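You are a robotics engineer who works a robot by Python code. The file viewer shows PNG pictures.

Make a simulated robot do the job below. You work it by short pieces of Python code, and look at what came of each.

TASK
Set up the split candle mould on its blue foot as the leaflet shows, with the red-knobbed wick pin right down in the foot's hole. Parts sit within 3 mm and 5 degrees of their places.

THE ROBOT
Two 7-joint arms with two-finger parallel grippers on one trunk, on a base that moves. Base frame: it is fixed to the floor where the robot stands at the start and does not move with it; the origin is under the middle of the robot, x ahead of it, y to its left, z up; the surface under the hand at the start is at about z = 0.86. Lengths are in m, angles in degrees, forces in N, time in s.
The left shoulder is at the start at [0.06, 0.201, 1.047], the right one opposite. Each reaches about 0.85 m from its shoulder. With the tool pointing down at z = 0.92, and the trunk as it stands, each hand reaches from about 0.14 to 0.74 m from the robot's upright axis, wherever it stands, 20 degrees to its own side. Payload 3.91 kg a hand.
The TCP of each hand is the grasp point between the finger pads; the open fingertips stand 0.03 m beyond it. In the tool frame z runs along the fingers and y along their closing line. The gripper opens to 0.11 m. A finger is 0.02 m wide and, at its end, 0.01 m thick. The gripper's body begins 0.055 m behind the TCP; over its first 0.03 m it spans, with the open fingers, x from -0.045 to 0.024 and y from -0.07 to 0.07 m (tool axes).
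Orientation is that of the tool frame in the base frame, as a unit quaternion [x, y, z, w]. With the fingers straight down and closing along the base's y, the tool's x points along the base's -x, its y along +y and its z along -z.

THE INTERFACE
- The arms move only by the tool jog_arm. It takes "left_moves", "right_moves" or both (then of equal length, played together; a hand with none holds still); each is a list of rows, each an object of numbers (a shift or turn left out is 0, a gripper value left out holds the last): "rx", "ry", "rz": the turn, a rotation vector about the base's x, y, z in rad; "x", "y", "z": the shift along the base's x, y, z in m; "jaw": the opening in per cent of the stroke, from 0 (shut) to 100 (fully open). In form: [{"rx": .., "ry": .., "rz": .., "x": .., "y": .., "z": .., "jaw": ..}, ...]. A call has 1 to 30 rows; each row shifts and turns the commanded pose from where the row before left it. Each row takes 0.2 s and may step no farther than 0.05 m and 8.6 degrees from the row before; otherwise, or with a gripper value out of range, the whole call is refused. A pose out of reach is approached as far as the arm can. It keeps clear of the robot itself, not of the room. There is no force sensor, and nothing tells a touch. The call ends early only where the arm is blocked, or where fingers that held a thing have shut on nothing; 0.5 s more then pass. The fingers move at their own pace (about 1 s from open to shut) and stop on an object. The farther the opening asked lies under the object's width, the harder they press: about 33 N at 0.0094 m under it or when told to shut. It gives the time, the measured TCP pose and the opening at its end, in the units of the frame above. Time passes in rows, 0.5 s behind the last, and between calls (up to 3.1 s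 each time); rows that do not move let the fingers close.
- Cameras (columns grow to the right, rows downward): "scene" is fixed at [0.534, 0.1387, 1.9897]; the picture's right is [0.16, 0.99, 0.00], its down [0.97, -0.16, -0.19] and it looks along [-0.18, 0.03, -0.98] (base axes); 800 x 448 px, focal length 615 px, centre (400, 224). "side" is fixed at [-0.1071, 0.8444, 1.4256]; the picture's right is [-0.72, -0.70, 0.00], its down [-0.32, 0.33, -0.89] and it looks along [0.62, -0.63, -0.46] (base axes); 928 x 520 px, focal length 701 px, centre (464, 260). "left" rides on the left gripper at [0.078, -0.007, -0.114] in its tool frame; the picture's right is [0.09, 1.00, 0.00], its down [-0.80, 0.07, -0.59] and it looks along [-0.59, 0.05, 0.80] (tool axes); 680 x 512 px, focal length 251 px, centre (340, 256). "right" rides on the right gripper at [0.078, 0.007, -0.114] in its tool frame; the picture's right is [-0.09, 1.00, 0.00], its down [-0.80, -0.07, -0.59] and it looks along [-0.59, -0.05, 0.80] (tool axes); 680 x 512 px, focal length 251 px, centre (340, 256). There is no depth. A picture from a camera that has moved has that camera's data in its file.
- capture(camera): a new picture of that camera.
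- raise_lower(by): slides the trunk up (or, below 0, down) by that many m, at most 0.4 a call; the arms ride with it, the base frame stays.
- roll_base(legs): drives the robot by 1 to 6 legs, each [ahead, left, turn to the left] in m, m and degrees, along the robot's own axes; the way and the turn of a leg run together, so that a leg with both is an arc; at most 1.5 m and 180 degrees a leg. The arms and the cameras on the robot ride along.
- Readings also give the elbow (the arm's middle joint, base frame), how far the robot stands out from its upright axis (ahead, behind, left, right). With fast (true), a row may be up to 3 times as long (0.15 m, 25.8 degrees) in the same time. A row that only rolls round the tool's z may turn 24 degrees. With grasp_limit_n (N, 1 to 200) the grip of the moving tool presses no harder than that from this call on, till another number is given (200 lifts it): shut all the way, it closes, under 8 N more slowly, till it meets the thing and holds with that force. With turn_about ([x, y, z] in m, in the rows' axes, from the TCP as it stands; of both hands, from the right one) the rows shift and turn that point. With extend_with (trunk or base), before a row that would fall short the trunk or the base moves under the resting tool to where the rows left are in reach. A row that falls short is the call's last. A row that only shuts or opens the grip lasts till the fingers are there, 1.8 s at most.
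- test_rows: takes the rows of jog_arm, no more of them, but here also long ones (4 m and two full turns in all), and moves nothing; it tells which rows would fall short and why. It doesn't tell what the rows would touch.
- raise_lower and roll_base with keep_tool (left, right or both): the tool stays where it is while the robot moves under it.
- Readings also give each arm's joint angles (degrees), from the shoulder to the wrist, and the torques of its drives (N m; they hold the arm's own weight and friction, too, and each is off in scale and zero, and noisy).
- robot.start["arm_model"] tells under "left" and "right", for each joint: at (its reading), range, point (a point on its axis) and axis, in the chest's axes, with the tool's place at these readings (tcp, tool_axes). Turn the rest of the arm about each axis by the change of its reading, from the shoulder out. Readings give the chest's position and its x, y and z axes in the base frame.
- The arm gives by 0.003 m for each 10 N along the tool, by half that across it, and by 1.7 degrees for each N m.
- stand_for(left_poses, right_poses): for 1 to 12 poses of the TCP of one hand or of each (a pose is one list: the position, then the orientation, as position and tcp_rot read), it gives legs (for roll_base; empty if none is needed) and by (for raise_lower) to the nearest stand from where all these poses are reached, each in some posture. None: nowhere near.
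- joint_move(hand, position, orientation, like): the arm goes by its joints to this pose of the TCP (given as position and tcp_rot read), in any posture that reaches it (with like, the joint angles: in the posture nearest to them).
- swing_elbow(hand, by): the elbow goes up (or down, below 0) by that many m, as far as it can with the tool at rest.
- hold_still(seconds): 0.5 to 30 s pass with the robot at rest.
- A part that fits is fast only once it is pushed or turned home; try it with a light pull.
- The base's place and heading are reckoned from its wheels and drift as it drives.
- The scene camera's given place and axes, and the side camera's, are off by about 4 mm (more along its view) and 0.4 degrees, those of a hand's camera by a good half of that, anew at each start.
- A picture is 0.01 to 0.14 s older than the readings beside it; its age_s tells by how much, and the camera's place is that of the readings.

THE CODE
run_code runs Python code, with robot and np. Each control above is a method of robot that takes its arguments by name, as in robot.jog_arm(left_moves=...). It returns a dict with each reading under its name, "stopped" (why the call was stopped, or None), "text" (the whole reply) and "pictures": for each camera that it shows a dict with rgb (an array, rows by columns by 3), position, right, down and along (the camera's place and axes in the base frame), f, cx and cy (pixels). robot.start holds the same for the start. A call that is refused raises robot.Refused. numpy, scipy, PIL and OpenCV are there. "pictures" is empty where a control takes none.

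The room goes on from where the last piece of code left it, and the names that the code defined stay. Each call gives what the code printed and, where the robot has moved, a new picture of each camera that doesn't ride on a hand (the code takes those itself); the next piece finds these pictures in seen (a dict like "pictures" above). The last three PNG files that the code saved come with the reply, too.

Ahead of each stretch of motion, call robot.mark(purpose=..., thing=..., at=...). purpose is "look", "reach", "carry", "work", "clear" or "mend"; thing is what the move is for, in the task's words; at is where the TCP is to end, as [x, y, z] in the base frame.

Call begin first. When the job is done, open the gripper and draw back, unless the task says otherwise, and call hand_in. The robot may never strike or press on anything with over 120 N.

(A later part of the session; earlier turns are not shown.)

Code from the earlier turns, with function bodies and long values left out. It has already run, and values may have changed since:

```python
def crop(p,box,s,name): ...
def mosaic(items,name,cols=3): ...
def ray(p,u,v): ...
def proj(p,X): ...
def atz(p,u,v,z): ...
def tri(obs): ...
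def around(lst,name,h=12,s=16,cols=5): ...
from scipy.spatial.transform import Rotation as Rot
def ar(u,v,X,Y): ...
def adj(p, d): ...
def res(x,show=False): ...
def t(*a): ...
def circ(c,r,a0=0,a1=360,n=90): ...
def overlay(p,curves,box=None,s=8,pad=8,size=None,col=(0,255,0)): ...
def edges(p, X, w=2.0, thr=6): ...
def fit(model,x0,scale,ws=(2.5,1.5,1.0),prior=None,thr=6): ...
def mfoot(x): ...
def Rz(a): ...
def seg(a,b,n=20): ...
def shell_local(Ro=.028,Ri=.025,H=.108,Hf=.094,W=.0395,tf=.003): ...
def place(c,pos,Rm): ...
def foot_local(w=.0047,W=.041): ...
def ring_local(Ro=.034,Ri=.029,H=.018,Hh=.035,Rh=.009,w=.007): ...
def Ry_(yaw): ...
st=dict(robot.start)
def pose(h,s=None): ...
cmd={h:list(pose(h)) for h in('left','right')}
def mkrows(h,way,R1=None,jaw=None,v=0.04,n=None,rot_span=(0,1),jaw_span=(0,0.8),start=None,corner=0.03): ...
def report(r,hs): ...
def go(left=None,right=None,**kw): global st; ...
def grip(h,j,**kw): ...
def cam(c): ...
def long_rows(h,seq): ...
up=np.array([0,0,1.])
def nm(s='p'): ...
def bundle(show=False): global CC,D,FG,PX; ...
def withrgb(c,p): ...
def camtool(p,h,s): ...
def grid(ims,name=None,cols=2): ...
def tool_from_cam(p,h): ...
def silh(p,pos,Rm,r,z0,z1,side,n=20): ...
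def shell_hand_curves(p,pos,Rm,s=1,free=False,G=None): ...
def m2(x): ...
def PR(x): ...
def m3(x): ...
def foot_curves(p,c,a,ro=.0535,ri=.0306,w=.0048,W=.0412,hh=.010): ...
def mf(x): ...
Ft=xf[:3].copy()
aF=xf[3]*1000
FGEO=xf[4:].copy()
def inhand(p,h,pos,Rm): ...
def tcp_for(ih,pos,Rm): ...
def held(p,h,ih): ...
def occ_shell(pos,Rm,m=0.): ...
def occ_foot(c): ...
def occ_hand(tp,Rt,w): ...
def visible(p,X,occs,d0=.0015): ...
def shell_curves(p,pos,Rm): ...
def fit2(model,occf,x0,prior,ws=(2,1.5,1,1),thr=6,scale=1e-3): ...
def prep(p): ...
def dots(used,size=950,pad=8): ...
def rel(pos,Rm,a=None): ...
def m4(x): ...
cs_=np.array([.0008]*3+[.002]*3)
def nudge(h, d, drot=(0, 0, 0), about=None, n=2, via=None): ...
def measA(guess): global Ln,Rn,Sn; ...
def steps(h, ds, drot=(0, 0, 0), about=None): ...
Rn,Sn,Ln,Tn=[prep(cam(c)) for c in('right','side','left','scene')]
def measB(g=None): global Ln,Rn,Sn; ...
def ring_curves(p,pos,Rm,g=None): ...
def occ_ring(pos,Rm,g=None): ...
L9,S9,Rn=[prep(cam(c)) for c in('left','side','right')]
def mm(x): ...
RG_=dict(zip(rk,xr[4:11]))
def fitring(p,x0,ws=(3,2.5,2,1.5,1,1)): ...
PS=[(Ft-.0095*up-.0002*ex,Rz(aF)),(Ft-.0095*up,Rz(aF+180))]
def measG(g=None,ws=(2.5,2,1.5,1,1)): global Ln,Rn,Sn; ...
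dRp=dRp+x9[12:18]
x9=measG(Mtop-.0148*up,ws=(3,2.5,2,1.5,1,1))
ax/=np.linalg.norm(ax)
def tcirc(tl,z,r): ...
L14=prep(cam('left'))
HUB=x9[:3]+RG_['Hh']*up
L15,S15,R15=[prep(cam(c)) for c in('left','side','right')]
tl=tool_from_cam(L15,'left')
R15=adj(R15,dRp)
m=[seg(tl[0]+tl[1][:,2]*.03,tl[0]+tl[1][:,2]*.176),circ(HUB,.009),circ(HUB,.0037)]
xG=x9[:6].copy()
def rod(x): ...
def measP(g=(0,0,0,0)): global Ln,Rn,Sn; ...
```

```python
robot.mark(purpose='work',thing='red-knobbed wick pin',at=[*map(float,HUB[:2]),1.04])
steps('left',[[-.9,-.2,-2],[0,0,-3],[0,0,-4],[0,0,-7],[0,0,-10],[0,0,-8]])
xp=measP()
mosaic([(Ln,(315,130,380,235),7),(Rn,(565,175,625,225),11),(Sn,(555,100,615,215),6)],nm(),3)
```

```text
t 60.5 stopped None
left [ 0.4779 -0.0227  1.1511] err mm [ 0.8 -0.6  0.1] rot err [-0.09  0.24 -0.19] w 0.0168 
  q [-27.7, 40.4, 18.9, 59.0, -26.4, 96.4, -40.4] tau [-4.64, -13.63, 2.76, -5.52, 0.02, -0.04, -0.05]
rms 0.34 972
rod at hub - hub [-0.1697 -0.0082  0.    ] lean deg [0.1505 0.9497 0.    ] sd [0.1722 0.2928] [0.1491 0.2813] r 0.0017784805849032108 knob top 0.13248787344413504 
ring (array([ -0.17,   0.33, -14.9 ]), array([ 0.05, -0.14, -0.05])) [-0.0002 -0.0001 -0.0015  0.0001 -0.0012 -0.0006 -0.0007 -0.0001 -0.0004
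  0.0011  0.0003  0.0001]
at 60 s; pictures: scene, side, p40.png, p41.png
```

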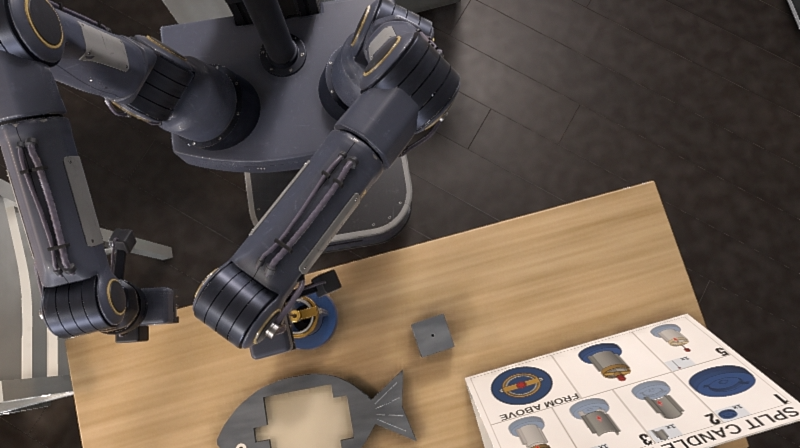

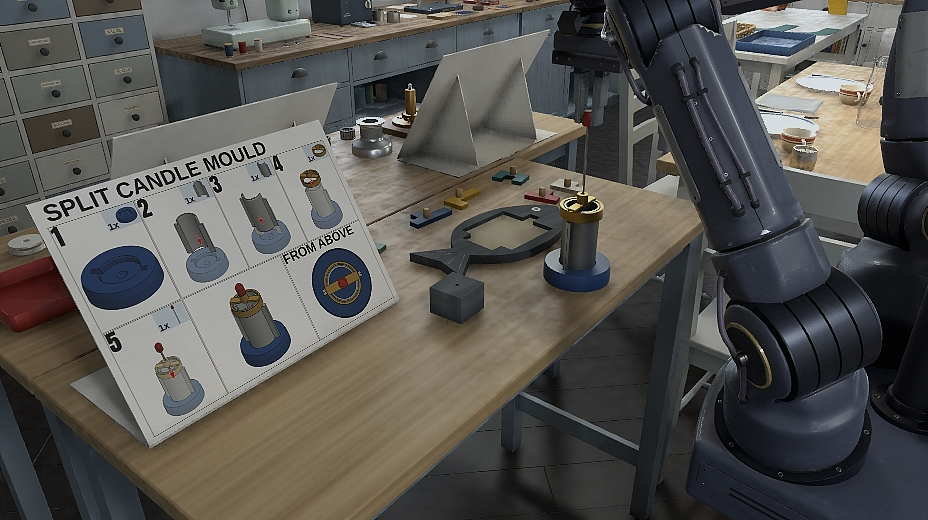

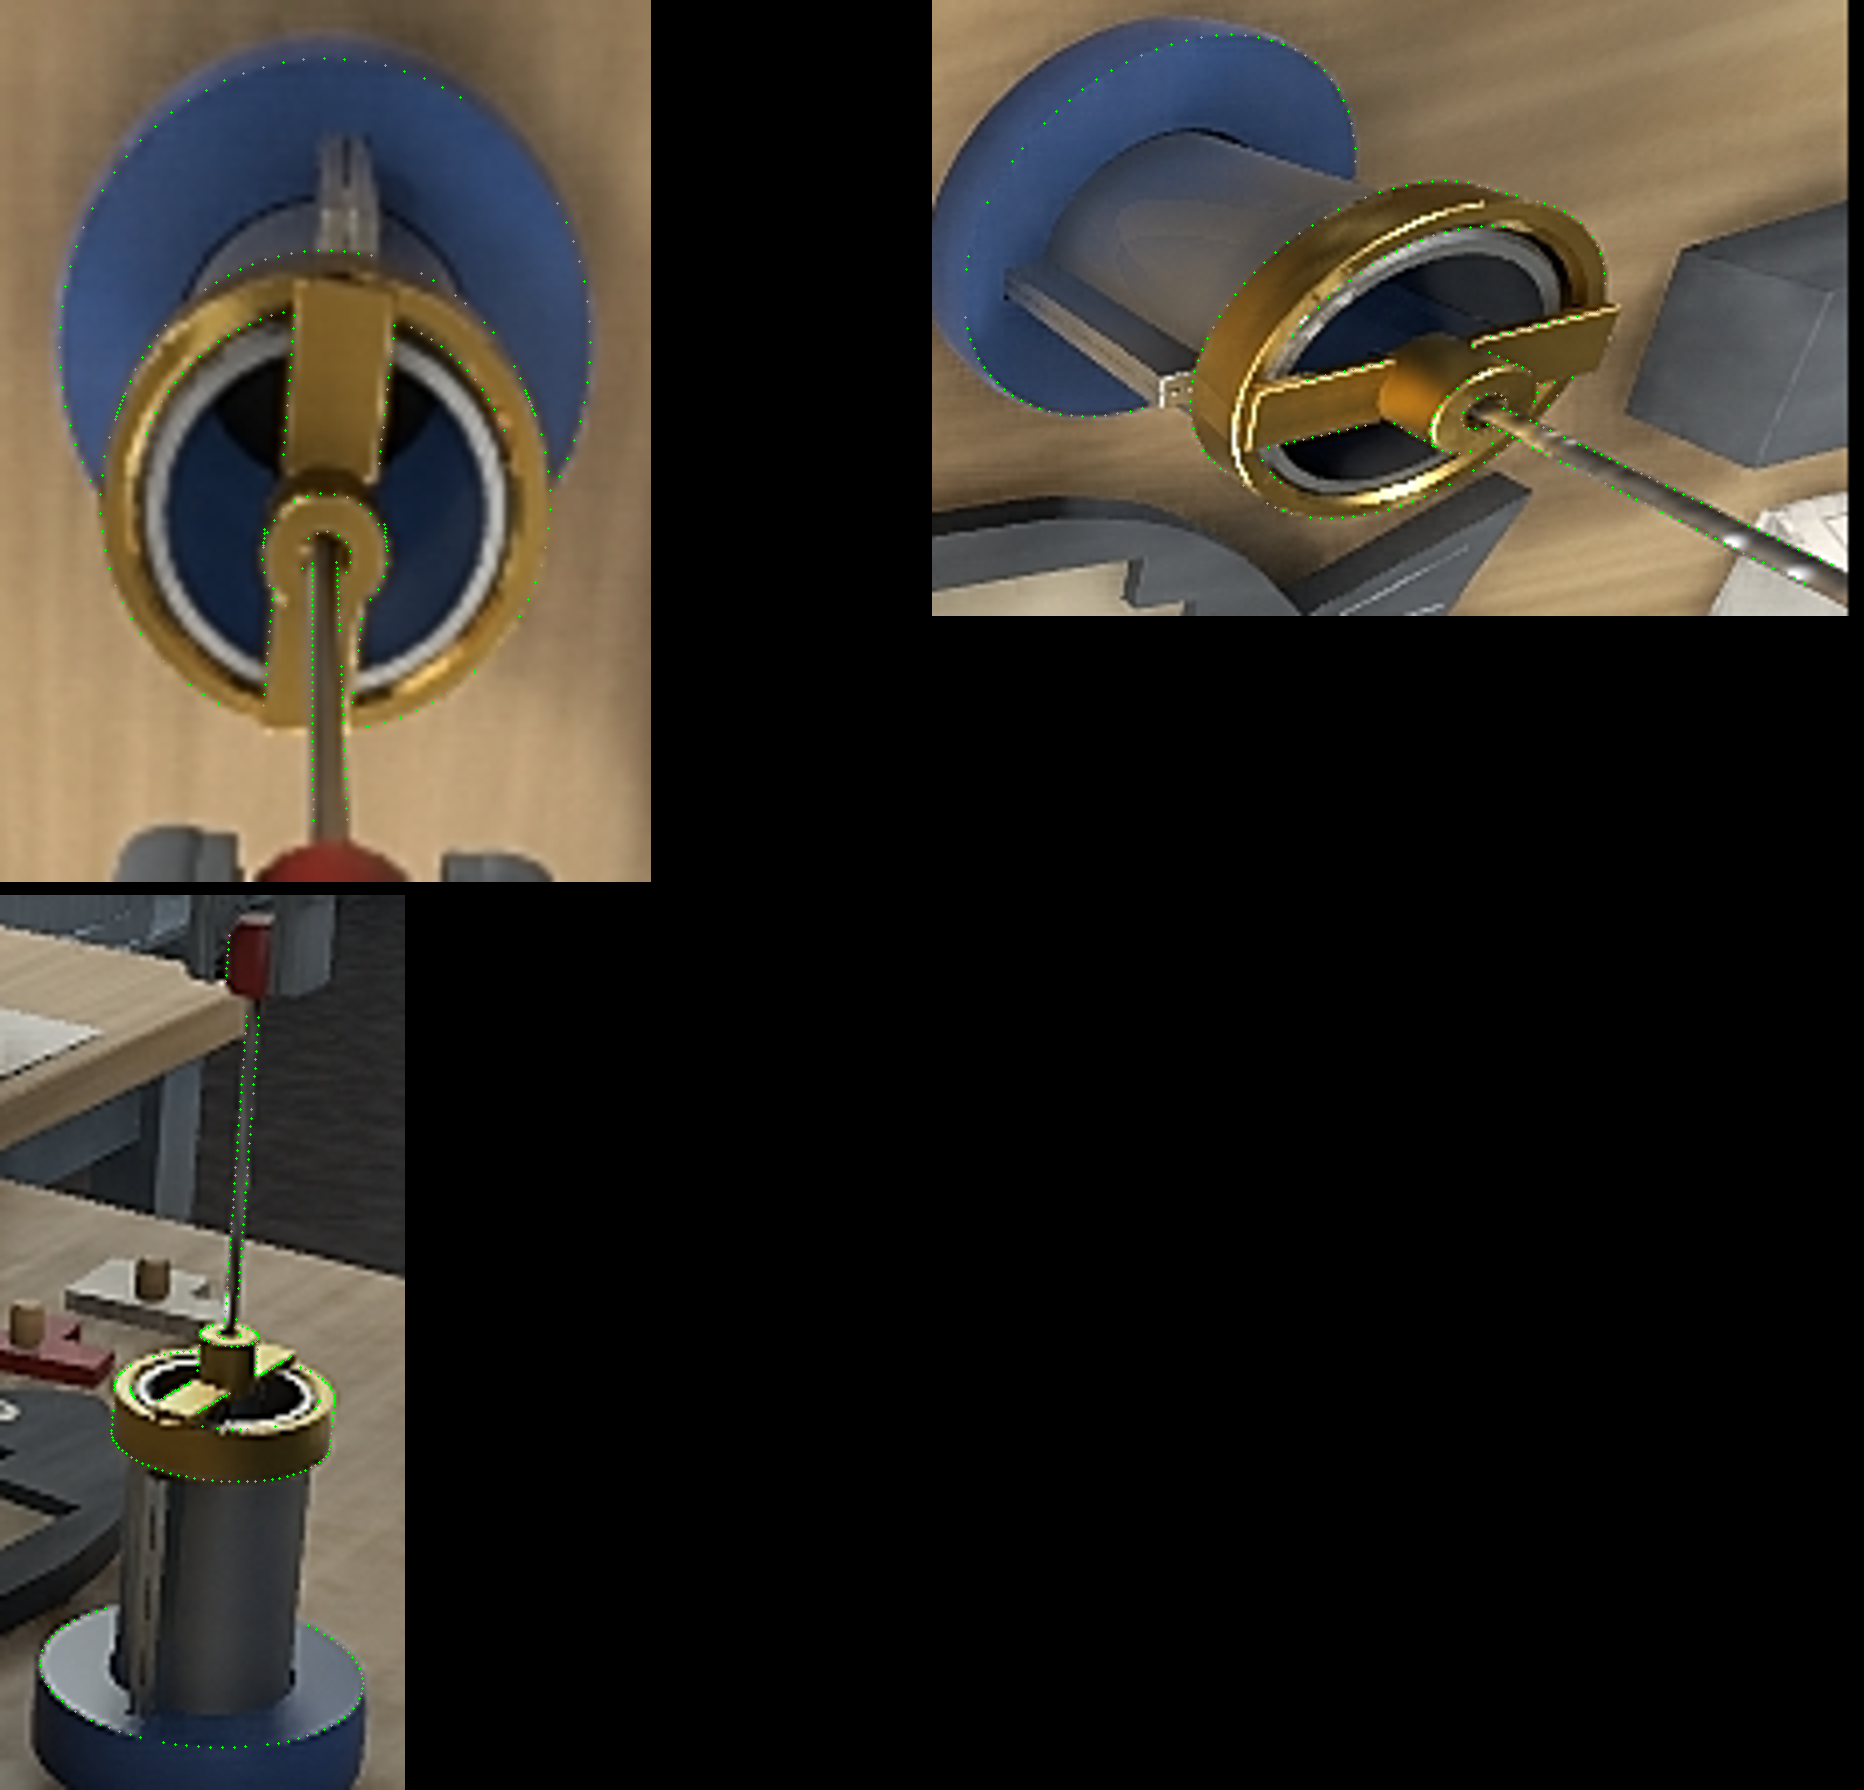

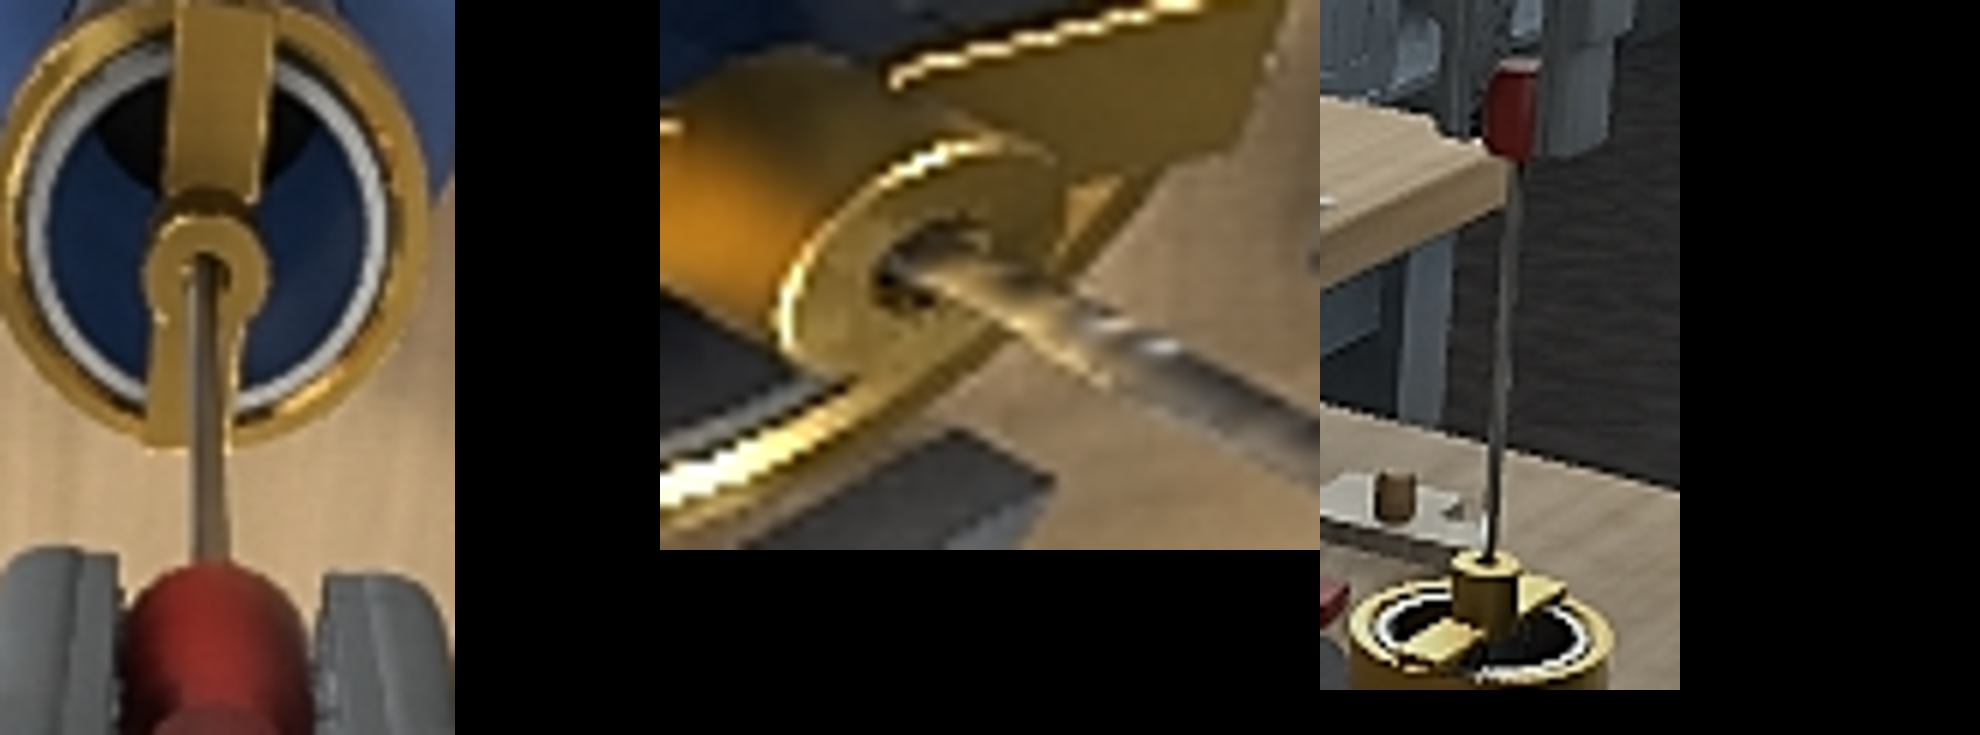

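```python
steps('left',[[0,-.1,-10],[0,-.15,-18],[0,-.15,-20],[0,-.1,-20],[0,-.1,-17],[0,0,-10]])
xp=measP()
mosaic([(Ln,(285,130,410,260),5),(Rn,(560,160,680,260),5.5),(Sn,(550,150,615,235),8)],nm(),3)
```

```text
t 62.0 stopped None
left [ 0.4767 -0.0228  1.0559] err mm [-0.4 -0.1 -0.1] rot err [-0.25  0.23 -0.12] w 0.0168 
  q [-22.8, 41.7, 19.3, 74.4, -28.3, 80.5, -37.1] tau [-4.35, -14.94, 2.92, -4.69, -0.14, 0.19, 0.03]
rms 0.297 773
rod at hub - hub [-0.2649  0.5352  0.    ] lean deg [0.1897 0.1702 0.    ] sd [0.1828 0.2463] [1.0245 1.0879] r 0.001587705957410751 knob top 0.03739679790606476 
ring (array([ -0.43,   1.23, -14.89]), array([ 0.02, -0.2 , -0.13])) [ 0.0006  0.0006 -0.0008 -0.0016  0.0007  0.0001 -0.0007 -0.0002 -0.0005
  0.0009  0.0005  0.    ]
at 62 s; pictures: scene, side, p42.png, p43.png
```

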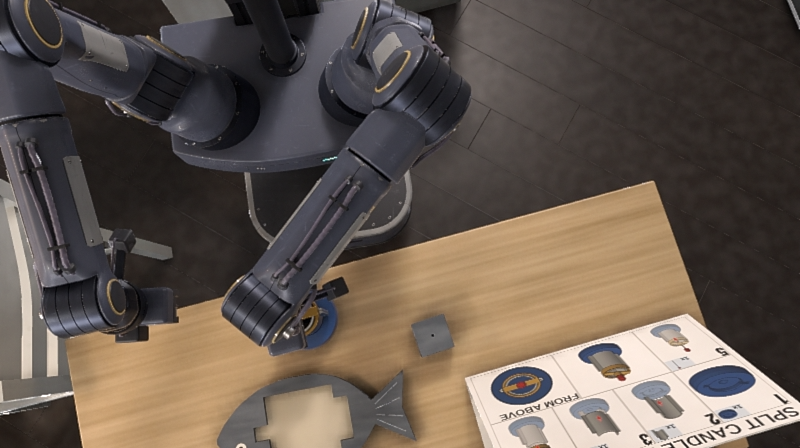

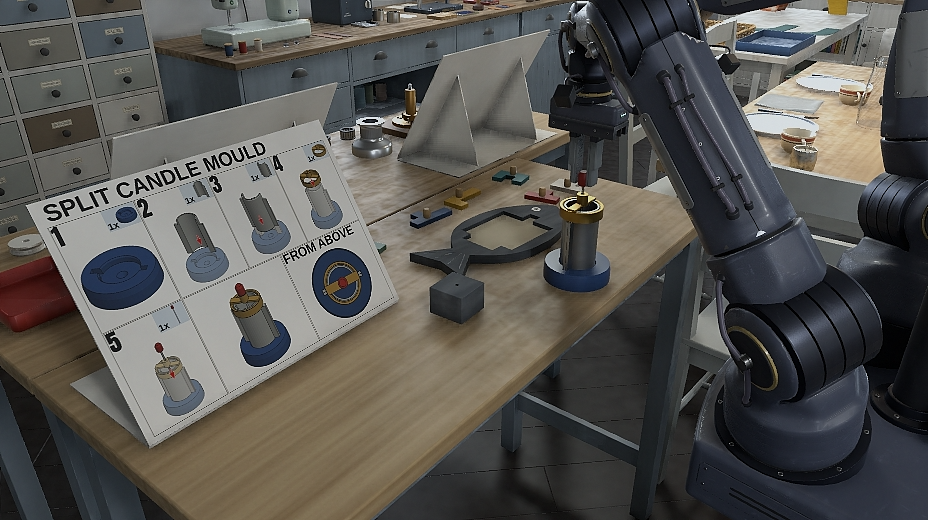

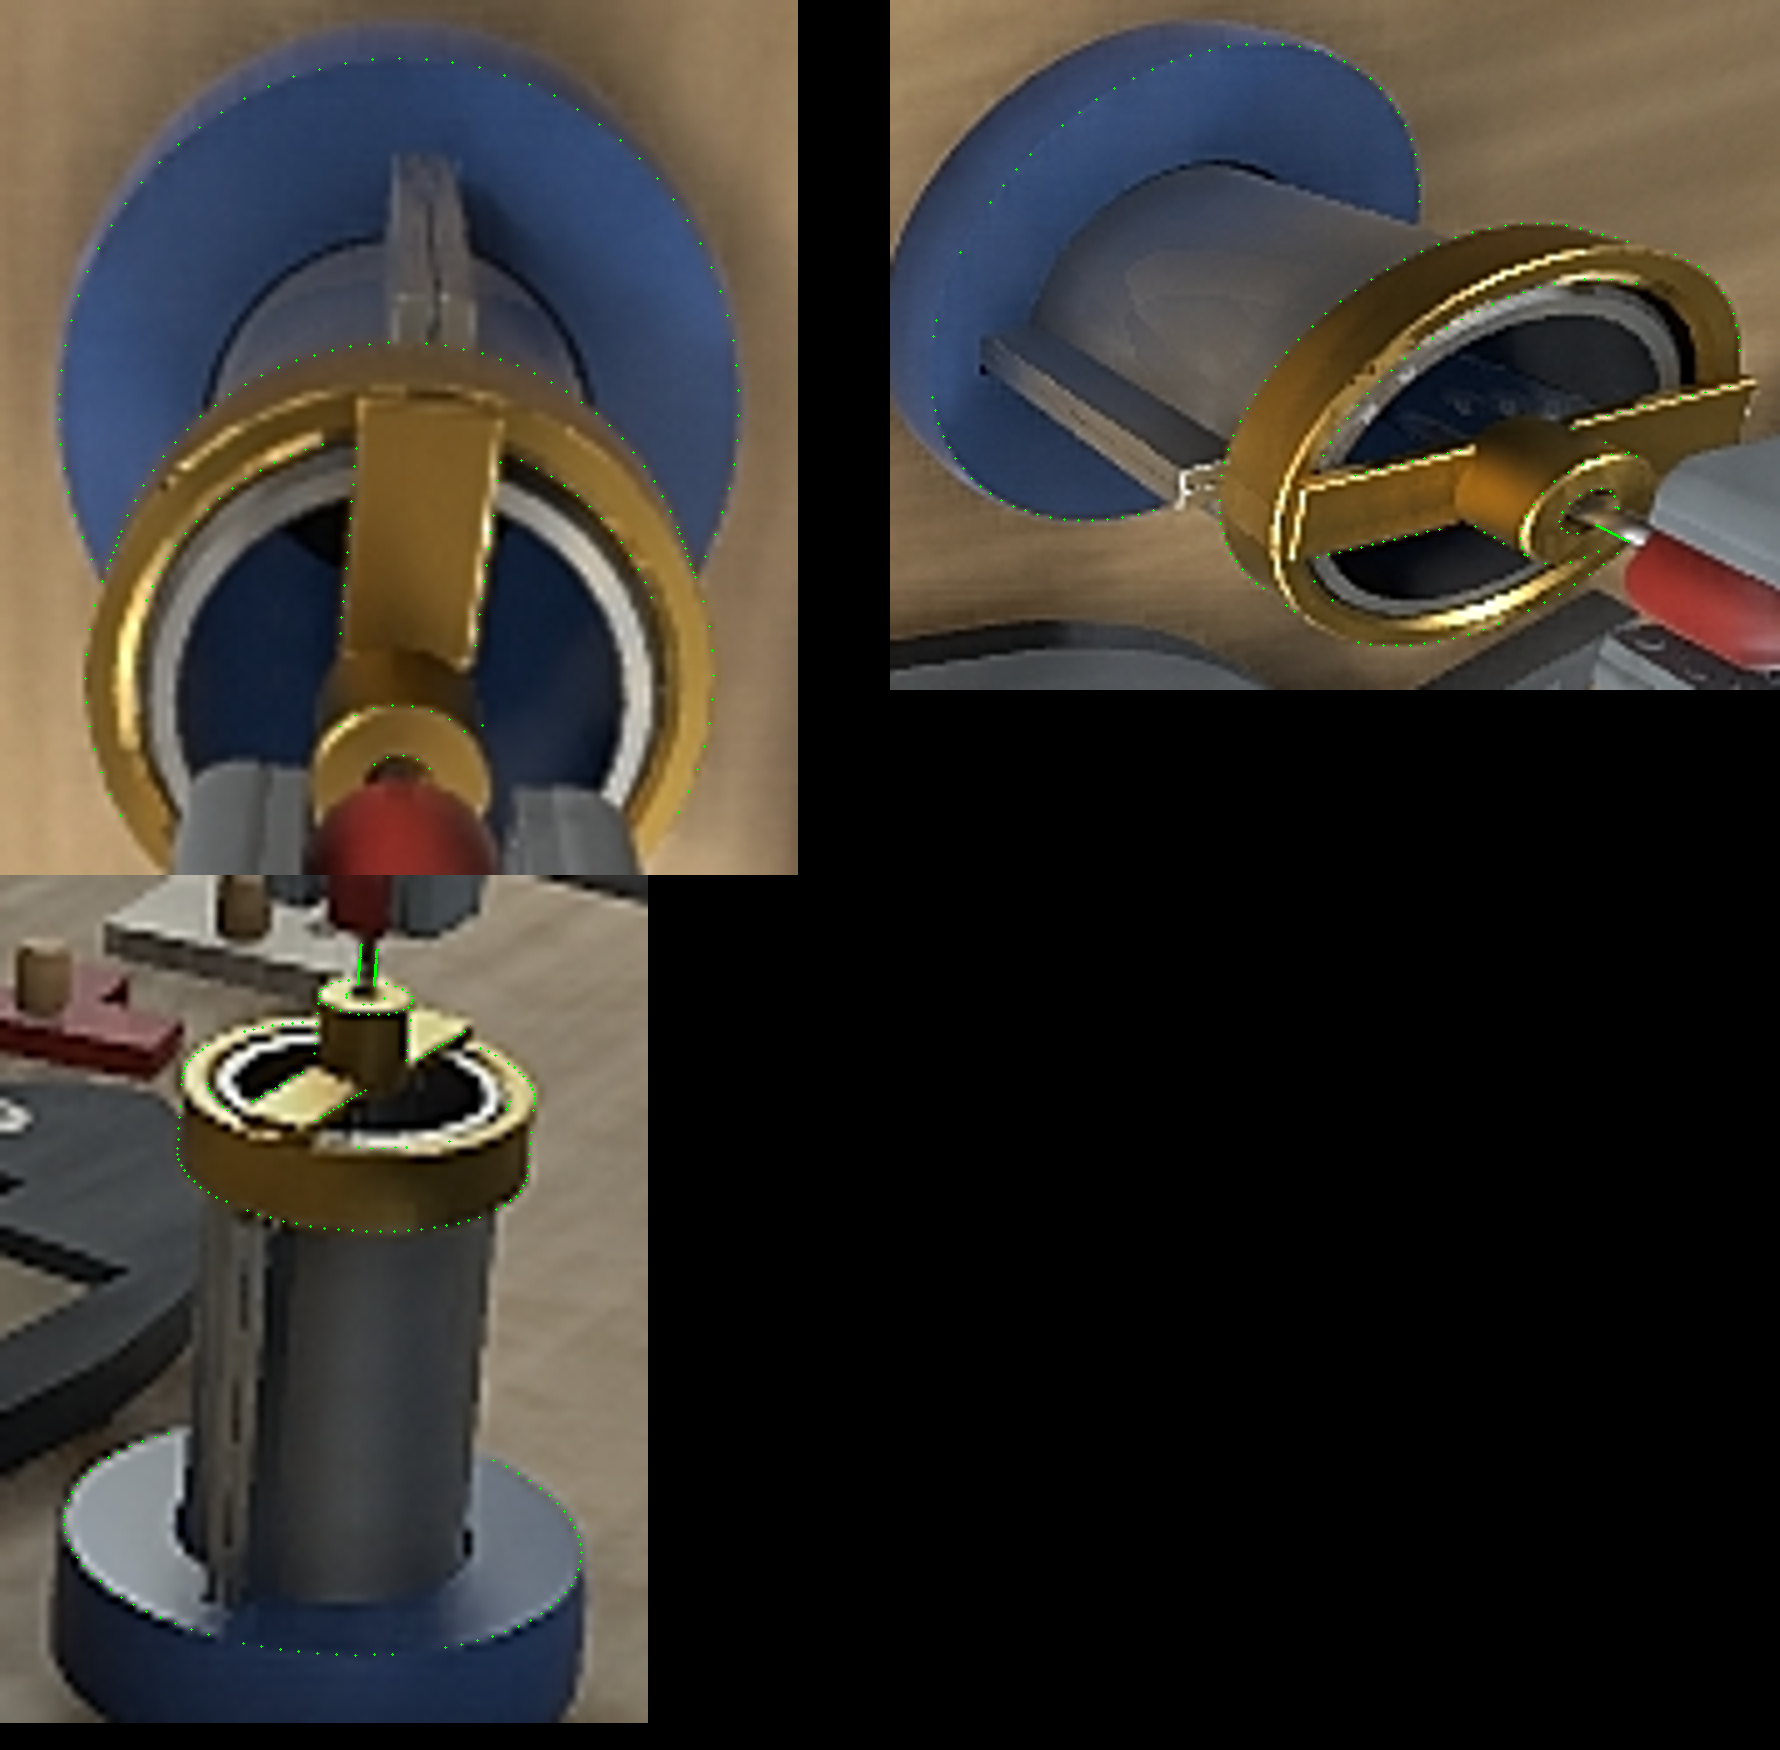

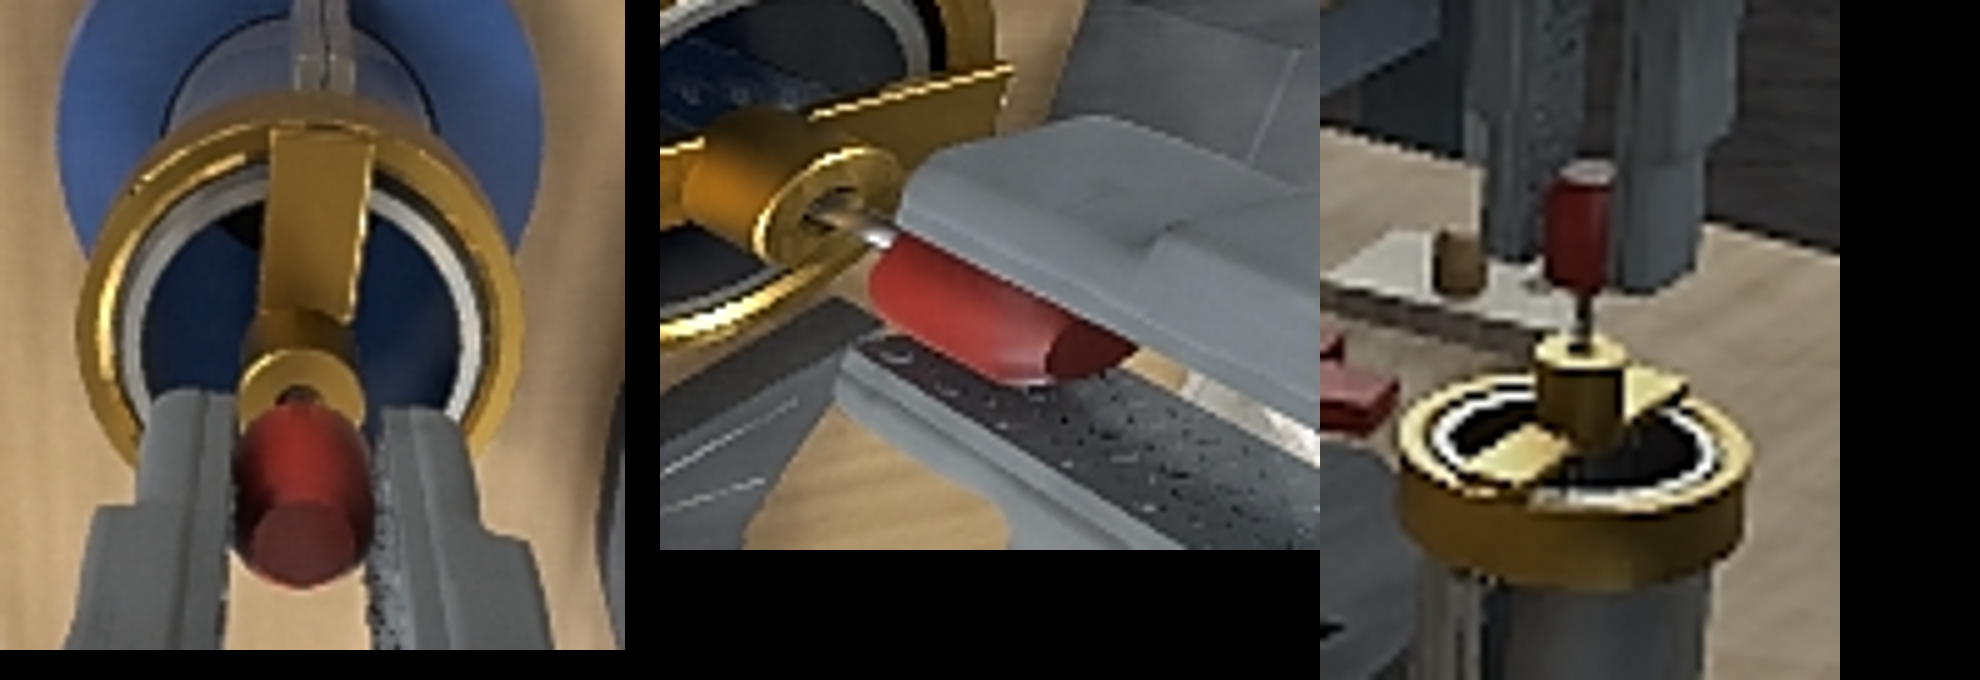

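```python
steps('left',[[.5,-1.6,-3],[0,0,-4],[0,0,-3.5],[0,0,-2.5],[0,0,-2]])
Rn,Sn,Ln=[prep(cam(c)) for c in('right','side','left')];print(tool_from_cam(Ln,'left')[0],cmd['left'][0])
mosaic([(Ln,(285,130,410,260),5),(Rn,(540,150,660,250),5.5),(Sn,(550,150,615,235),8)],nm(),3)
```

```text
t 63.4 stopped None
left [ 0.4775 -0.0256  1.0425] err mm [-0.3 -1.3  1.5] rot err [ 0.15  0.17 -0.03] w 0.0168 
  q [-22.9, 42.8, 18.8, 75.3, -28.9, 78.7, -36.6] tau [-5.28, -13.67, 3.18, -4.83, 0.2, -0.18, -0.02]
[ 0.4777 -0.0252  1.0428] [ 0.4778 -0.0243  1.041 ]
at 63 s; pictures: scene, side, p44.png
```

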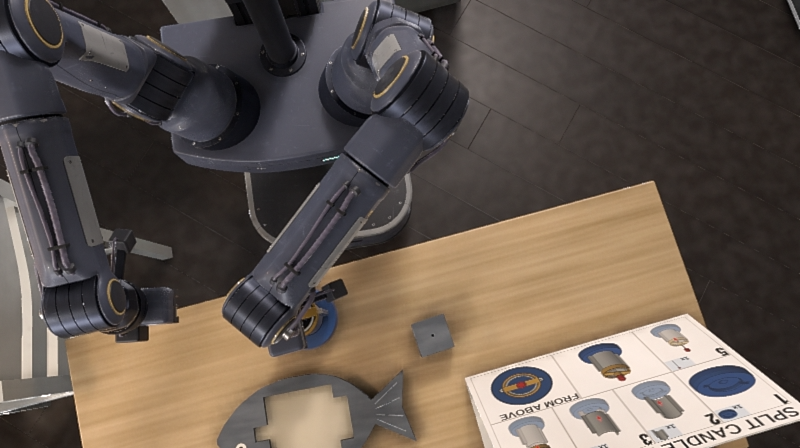

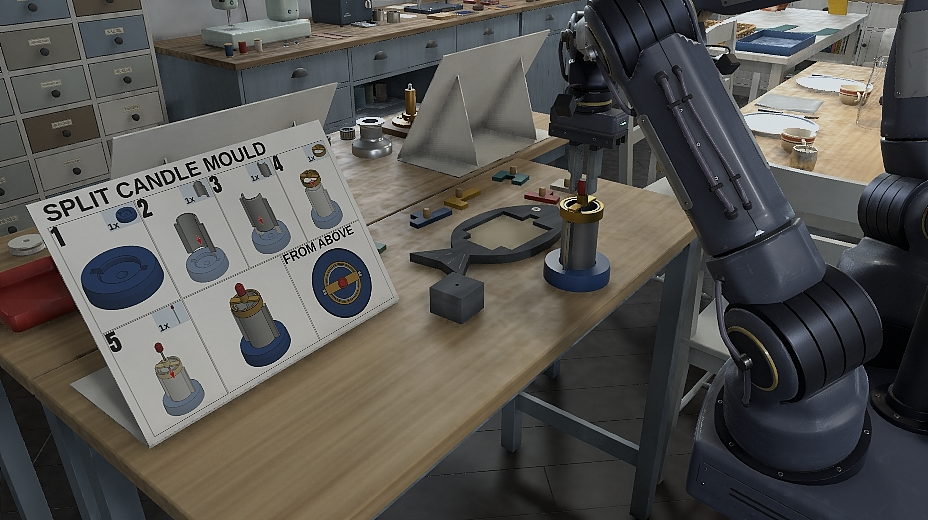

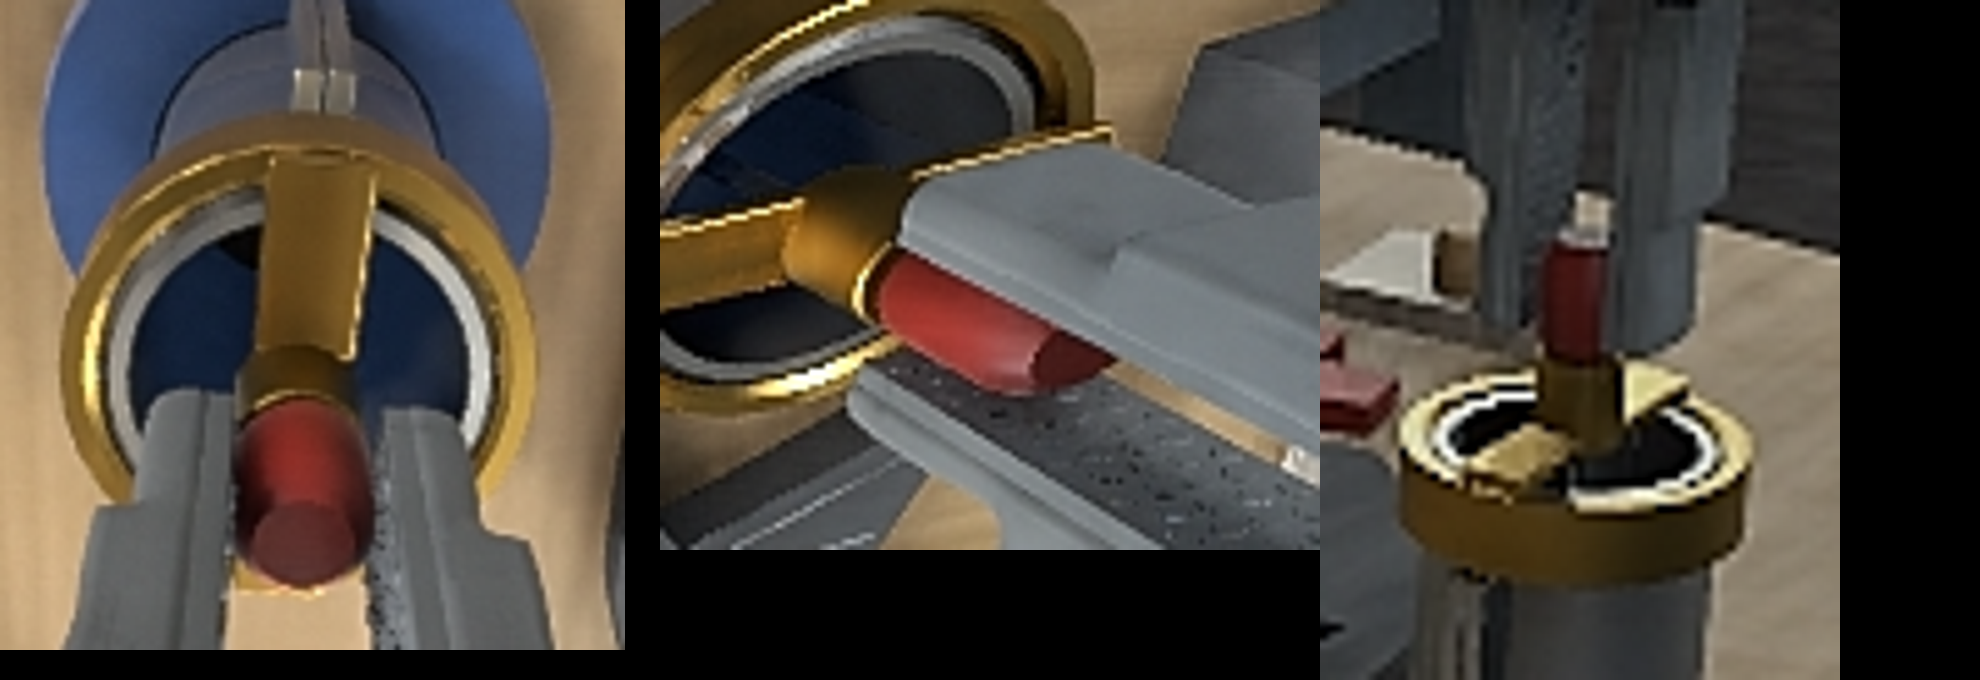

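```python
Rb,Lb=Rn,Ln
steps('left',[[0,0,-2]])
Rn,Sn,Ln=[prep(cam(c)) for c in('right','side','left')];print(tool_from_cam(Ln,'left')[0],cmd['left'][0])
def redc(p,box):
    a=p['rgb'][box[1]:box[3],box[0]:box[2]].astype(float);m=(a[...,0]>1.7*a[...,1])&(a[...,1]<1.35*a[...,2]+5)&(a[...,0]>45);v,u=np.nonzero(m);return u.mean()+box[0],v.mean()+box[1],m.sum()
print(redc(Rb,(570,180,640,235)),redc(Rn,(570,180,640,235)))
mosaic([(Rb,(550,165,640,235),10),(Rn,(550,165,640,235),10)],nm(),2)
```

```text
t 64.1 stopped None
left [ 0.4771 -0.0244  1.041 ] err mm [-0.7 -0.1  2. ] rot err [ 0.07  0.25 -0.12] w 0.0168 
  q [-22.8, 42.9, 18.8, 75.5, -28.9, 78.5, -36.5] tau [-4.95, -13.64, 3.26, -4.82, 0.12, -0.17, -0.02]
[ 0.4783 -0.0247  1.04  ] [ 0.4778 -0.0243  1.039 ]
(np.float64(597.3511029411765), np.float64(209.75735294117646), np.int64(544)) (np.float64(595.6739926739926), np.float64(209.1062271062271), np.int64(546))
at 64 s; pictures: scene, side, p45.png
```

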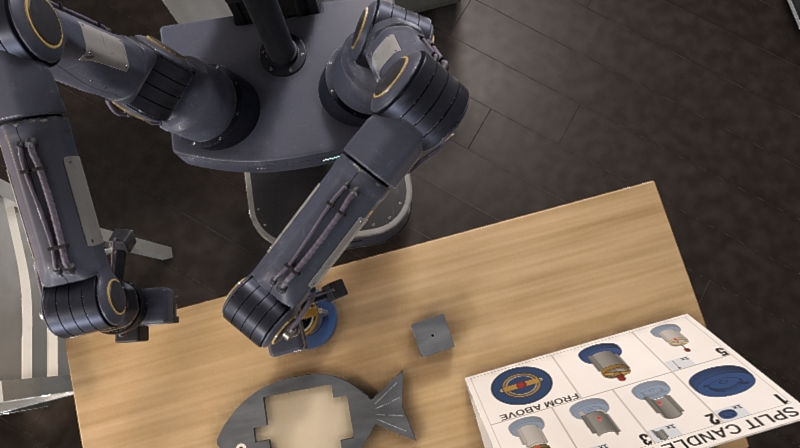

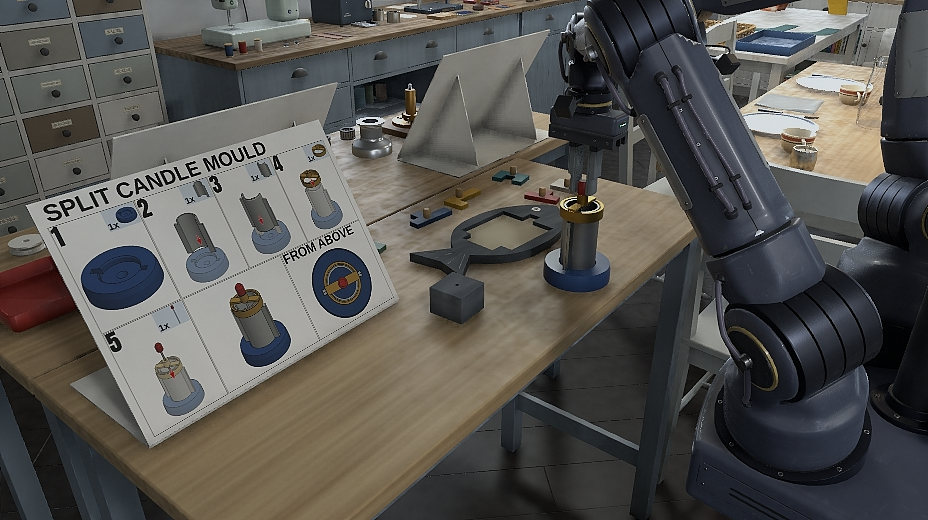

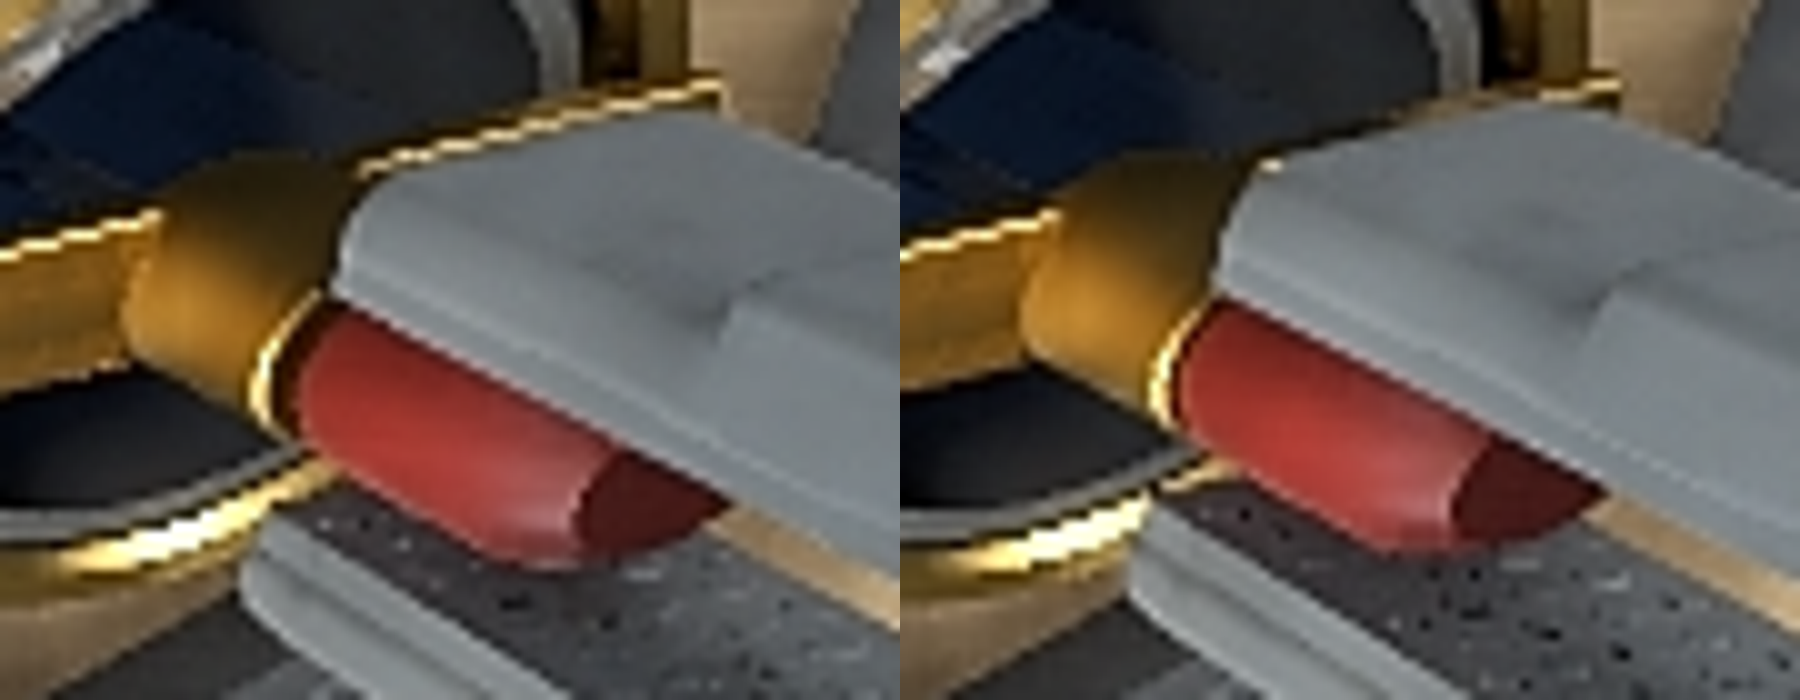

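```python
Rb,Lb=Rn,Ln
steps('left',[[0,0,-2.2]])
Rn,Sn,Ln=[prep(cam(c)) for c in('right','side','left')];print(tool_from_cam(Ln,'left')[0],cmd['left'][0])
print(redc(Rb,(570,180,640,235)),redc(Rn,(570,180,640,235)))
mosaic([(Rb,(550,165,640,235),10),(Rn,(550,165,640,235),10)],nm(),2)
```

```text
t 64.5 stopped None
left [ 0.477  -0.0244  1.0409] err mm [-0.8 -0.1  4.1] rot err [ 0.07  0.25 -0.03] w 0.0168 
  q [-22.8, 42.9, 18.8, 75.5, -28.9, 78.4, -36.5] tau [-4.26, -10.95, 2.68, -3.41, 0.17, -0.39, -0.01]
[ 0.4781 -0.0248  1.0399] [ 0.4778 -0.0243  1.0368]
(np.float64(595.6739926739926), np.float64(209.1062271062271), np.int64(546)) (np.float64(595.2316176470588), np.float64(209.0808823529412), np.int64(544))
at 65 s; pictures: scene, side, p46.png
```

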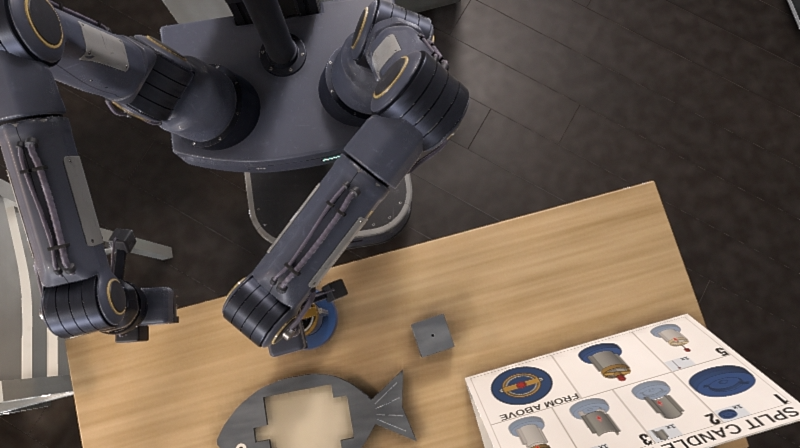

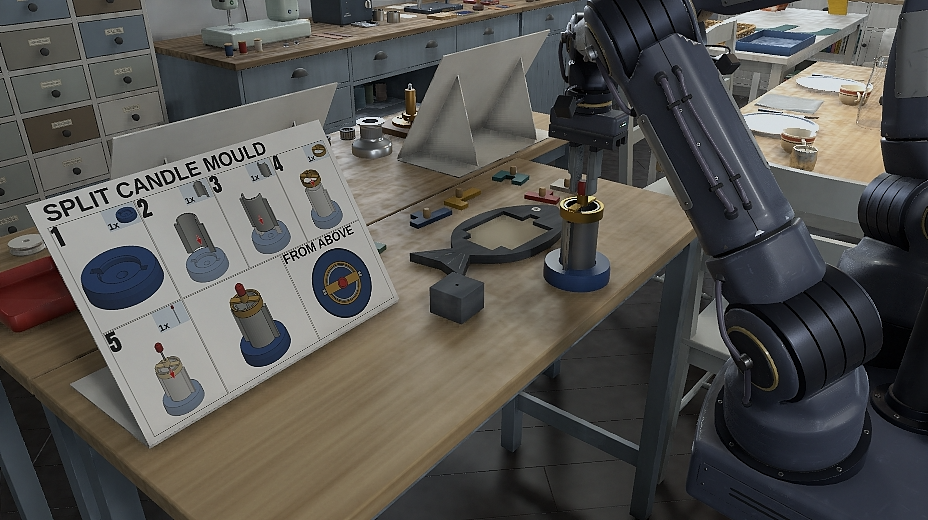

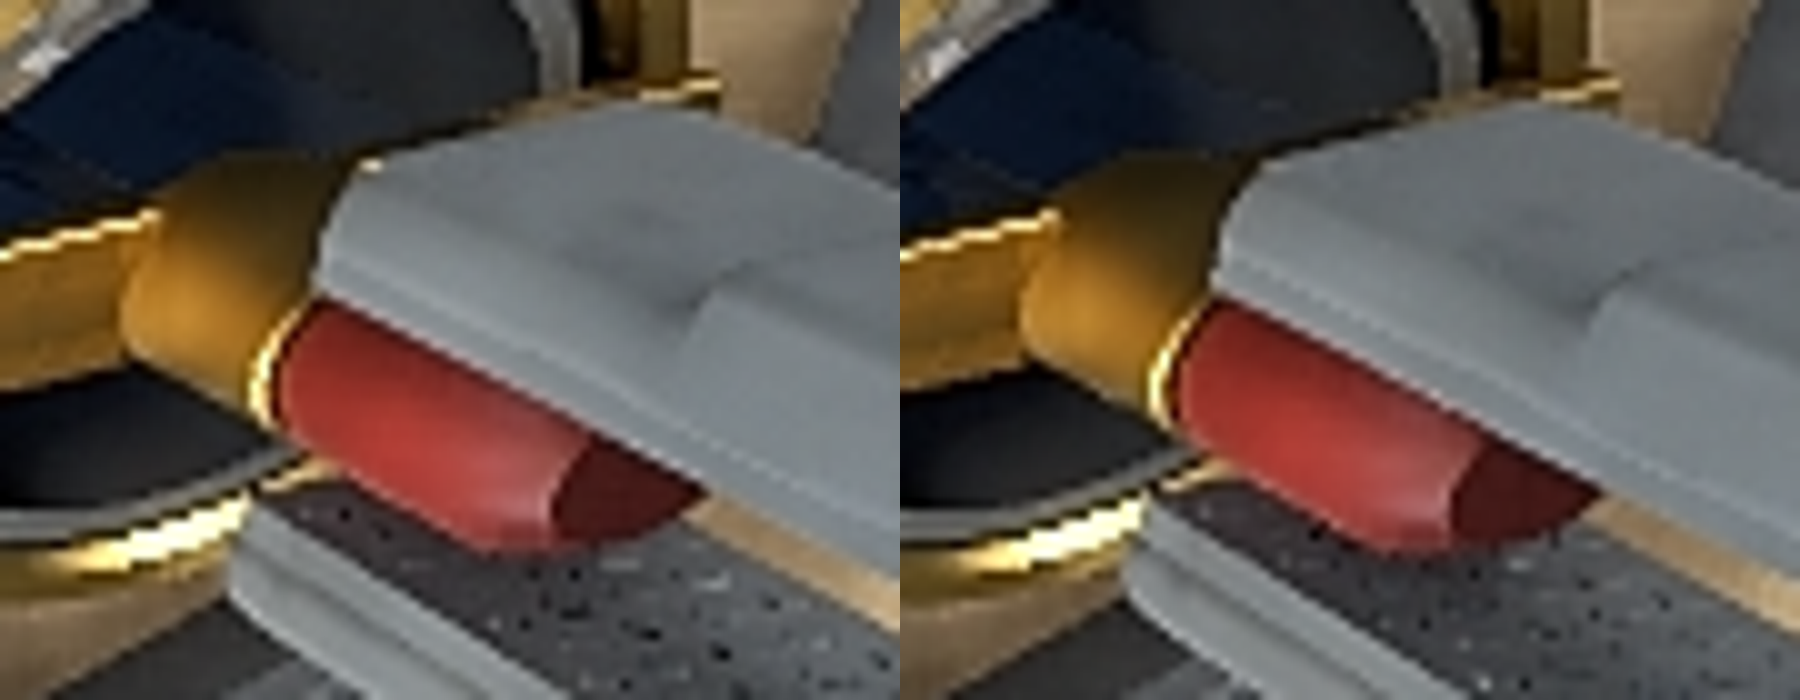

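```python
end=np.array([.44,.07,1.17])
robot.mark(purpose='clear',thing='red-knobbed wick pin',at=end.tolist())
go(left=([dict(z=.002),dict(jaw=55.)],[cmd['left'][0]+.002*up,cmd['left'][1]]))
Lq=prep(cam('left'))
c=cmd['left'][0]
go(left=mkrows('left',[c+.08*up,end],corner=.025))
Rn,Sn,Ln,Tn=[prep(cam(c)) for c in('right','side','left','scene')]
def sh(x): return [(q+np.r_[x[18:20],0],M) for q,M in PS]
def mm(x): return [(p,c) for p in [adj(Lq,x[6:12]),adj(Rn,dRp+x[12:18]),Sn,Tn] for c in foot_curves(p,Ft,aF,*FGEO)[:3]+ring_curves(p,*PR(x))+sum([shell_curves(p,*q) for q in sh(x)],[])]
def kn(X):
    Y=X-HUB;return (np.hypot(Y[...,0],Y[...,1])<.0095)&(Y[...,2]>0)&(Y[...,2]<.023)
x,sd,used=fit2(mm,lambda x:[occ_shell(*q,-.0002) for q in sh(x)]+[occ_ring(*PR(x)),occ_foot(Ft),kn],np.r_[xG,np.zeros(14)],lambda x:.6*np.r_[x[6:18]/np.tile(cs_,2),x[18:]/.001,x[3:5]/.02])
print('ring',rel(x[:3]-.0995*up,PR(x)[1]),'shells',x[18:]*1e3)
mosaic([(Lq,(280,115,420,270),5),(Rn,(435,85,645,245),4.5),(Sn,(520,165,640,300),6),(Tn,(262,275,352,360),9)],nm(),2)
```

```text
t 65.7 stopped None
left [ 0.4776 -0.0246  1.0377] err mm [-0.2 -0.3 -1.1] rot err [ 0.08  0.08 -0.12] w 0.0601 
  q [-22.7, 42.9, 18.8, 75.8, -29.0, 78.0, -36.5] tau [-5.41, -14.58, 3.12, -4.69, -0.02, -0.04, 0.01]
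t 67.5 stopped None
left [0.4393 0.0692 1.1711] err mm [-0.7 -0.8  1.1] rot err [ 0.    0.   -0.28] w 0.0601 
  q [-18.6, 24.9, 20.2, 74.2, -24.0, 94.8, -45.9] tau [-3.81, -11.16, 2.64, -5.5, -0.01, 0.11, -0.05]
rms 0.369 1445
ring (array([ -0.41,   0.3 , -15.  ]), array([ 0.12, -0.47, -0.14])) shells [-0.2506  0.2269]
at 68 s; pictures: scene, side, p47.png
```

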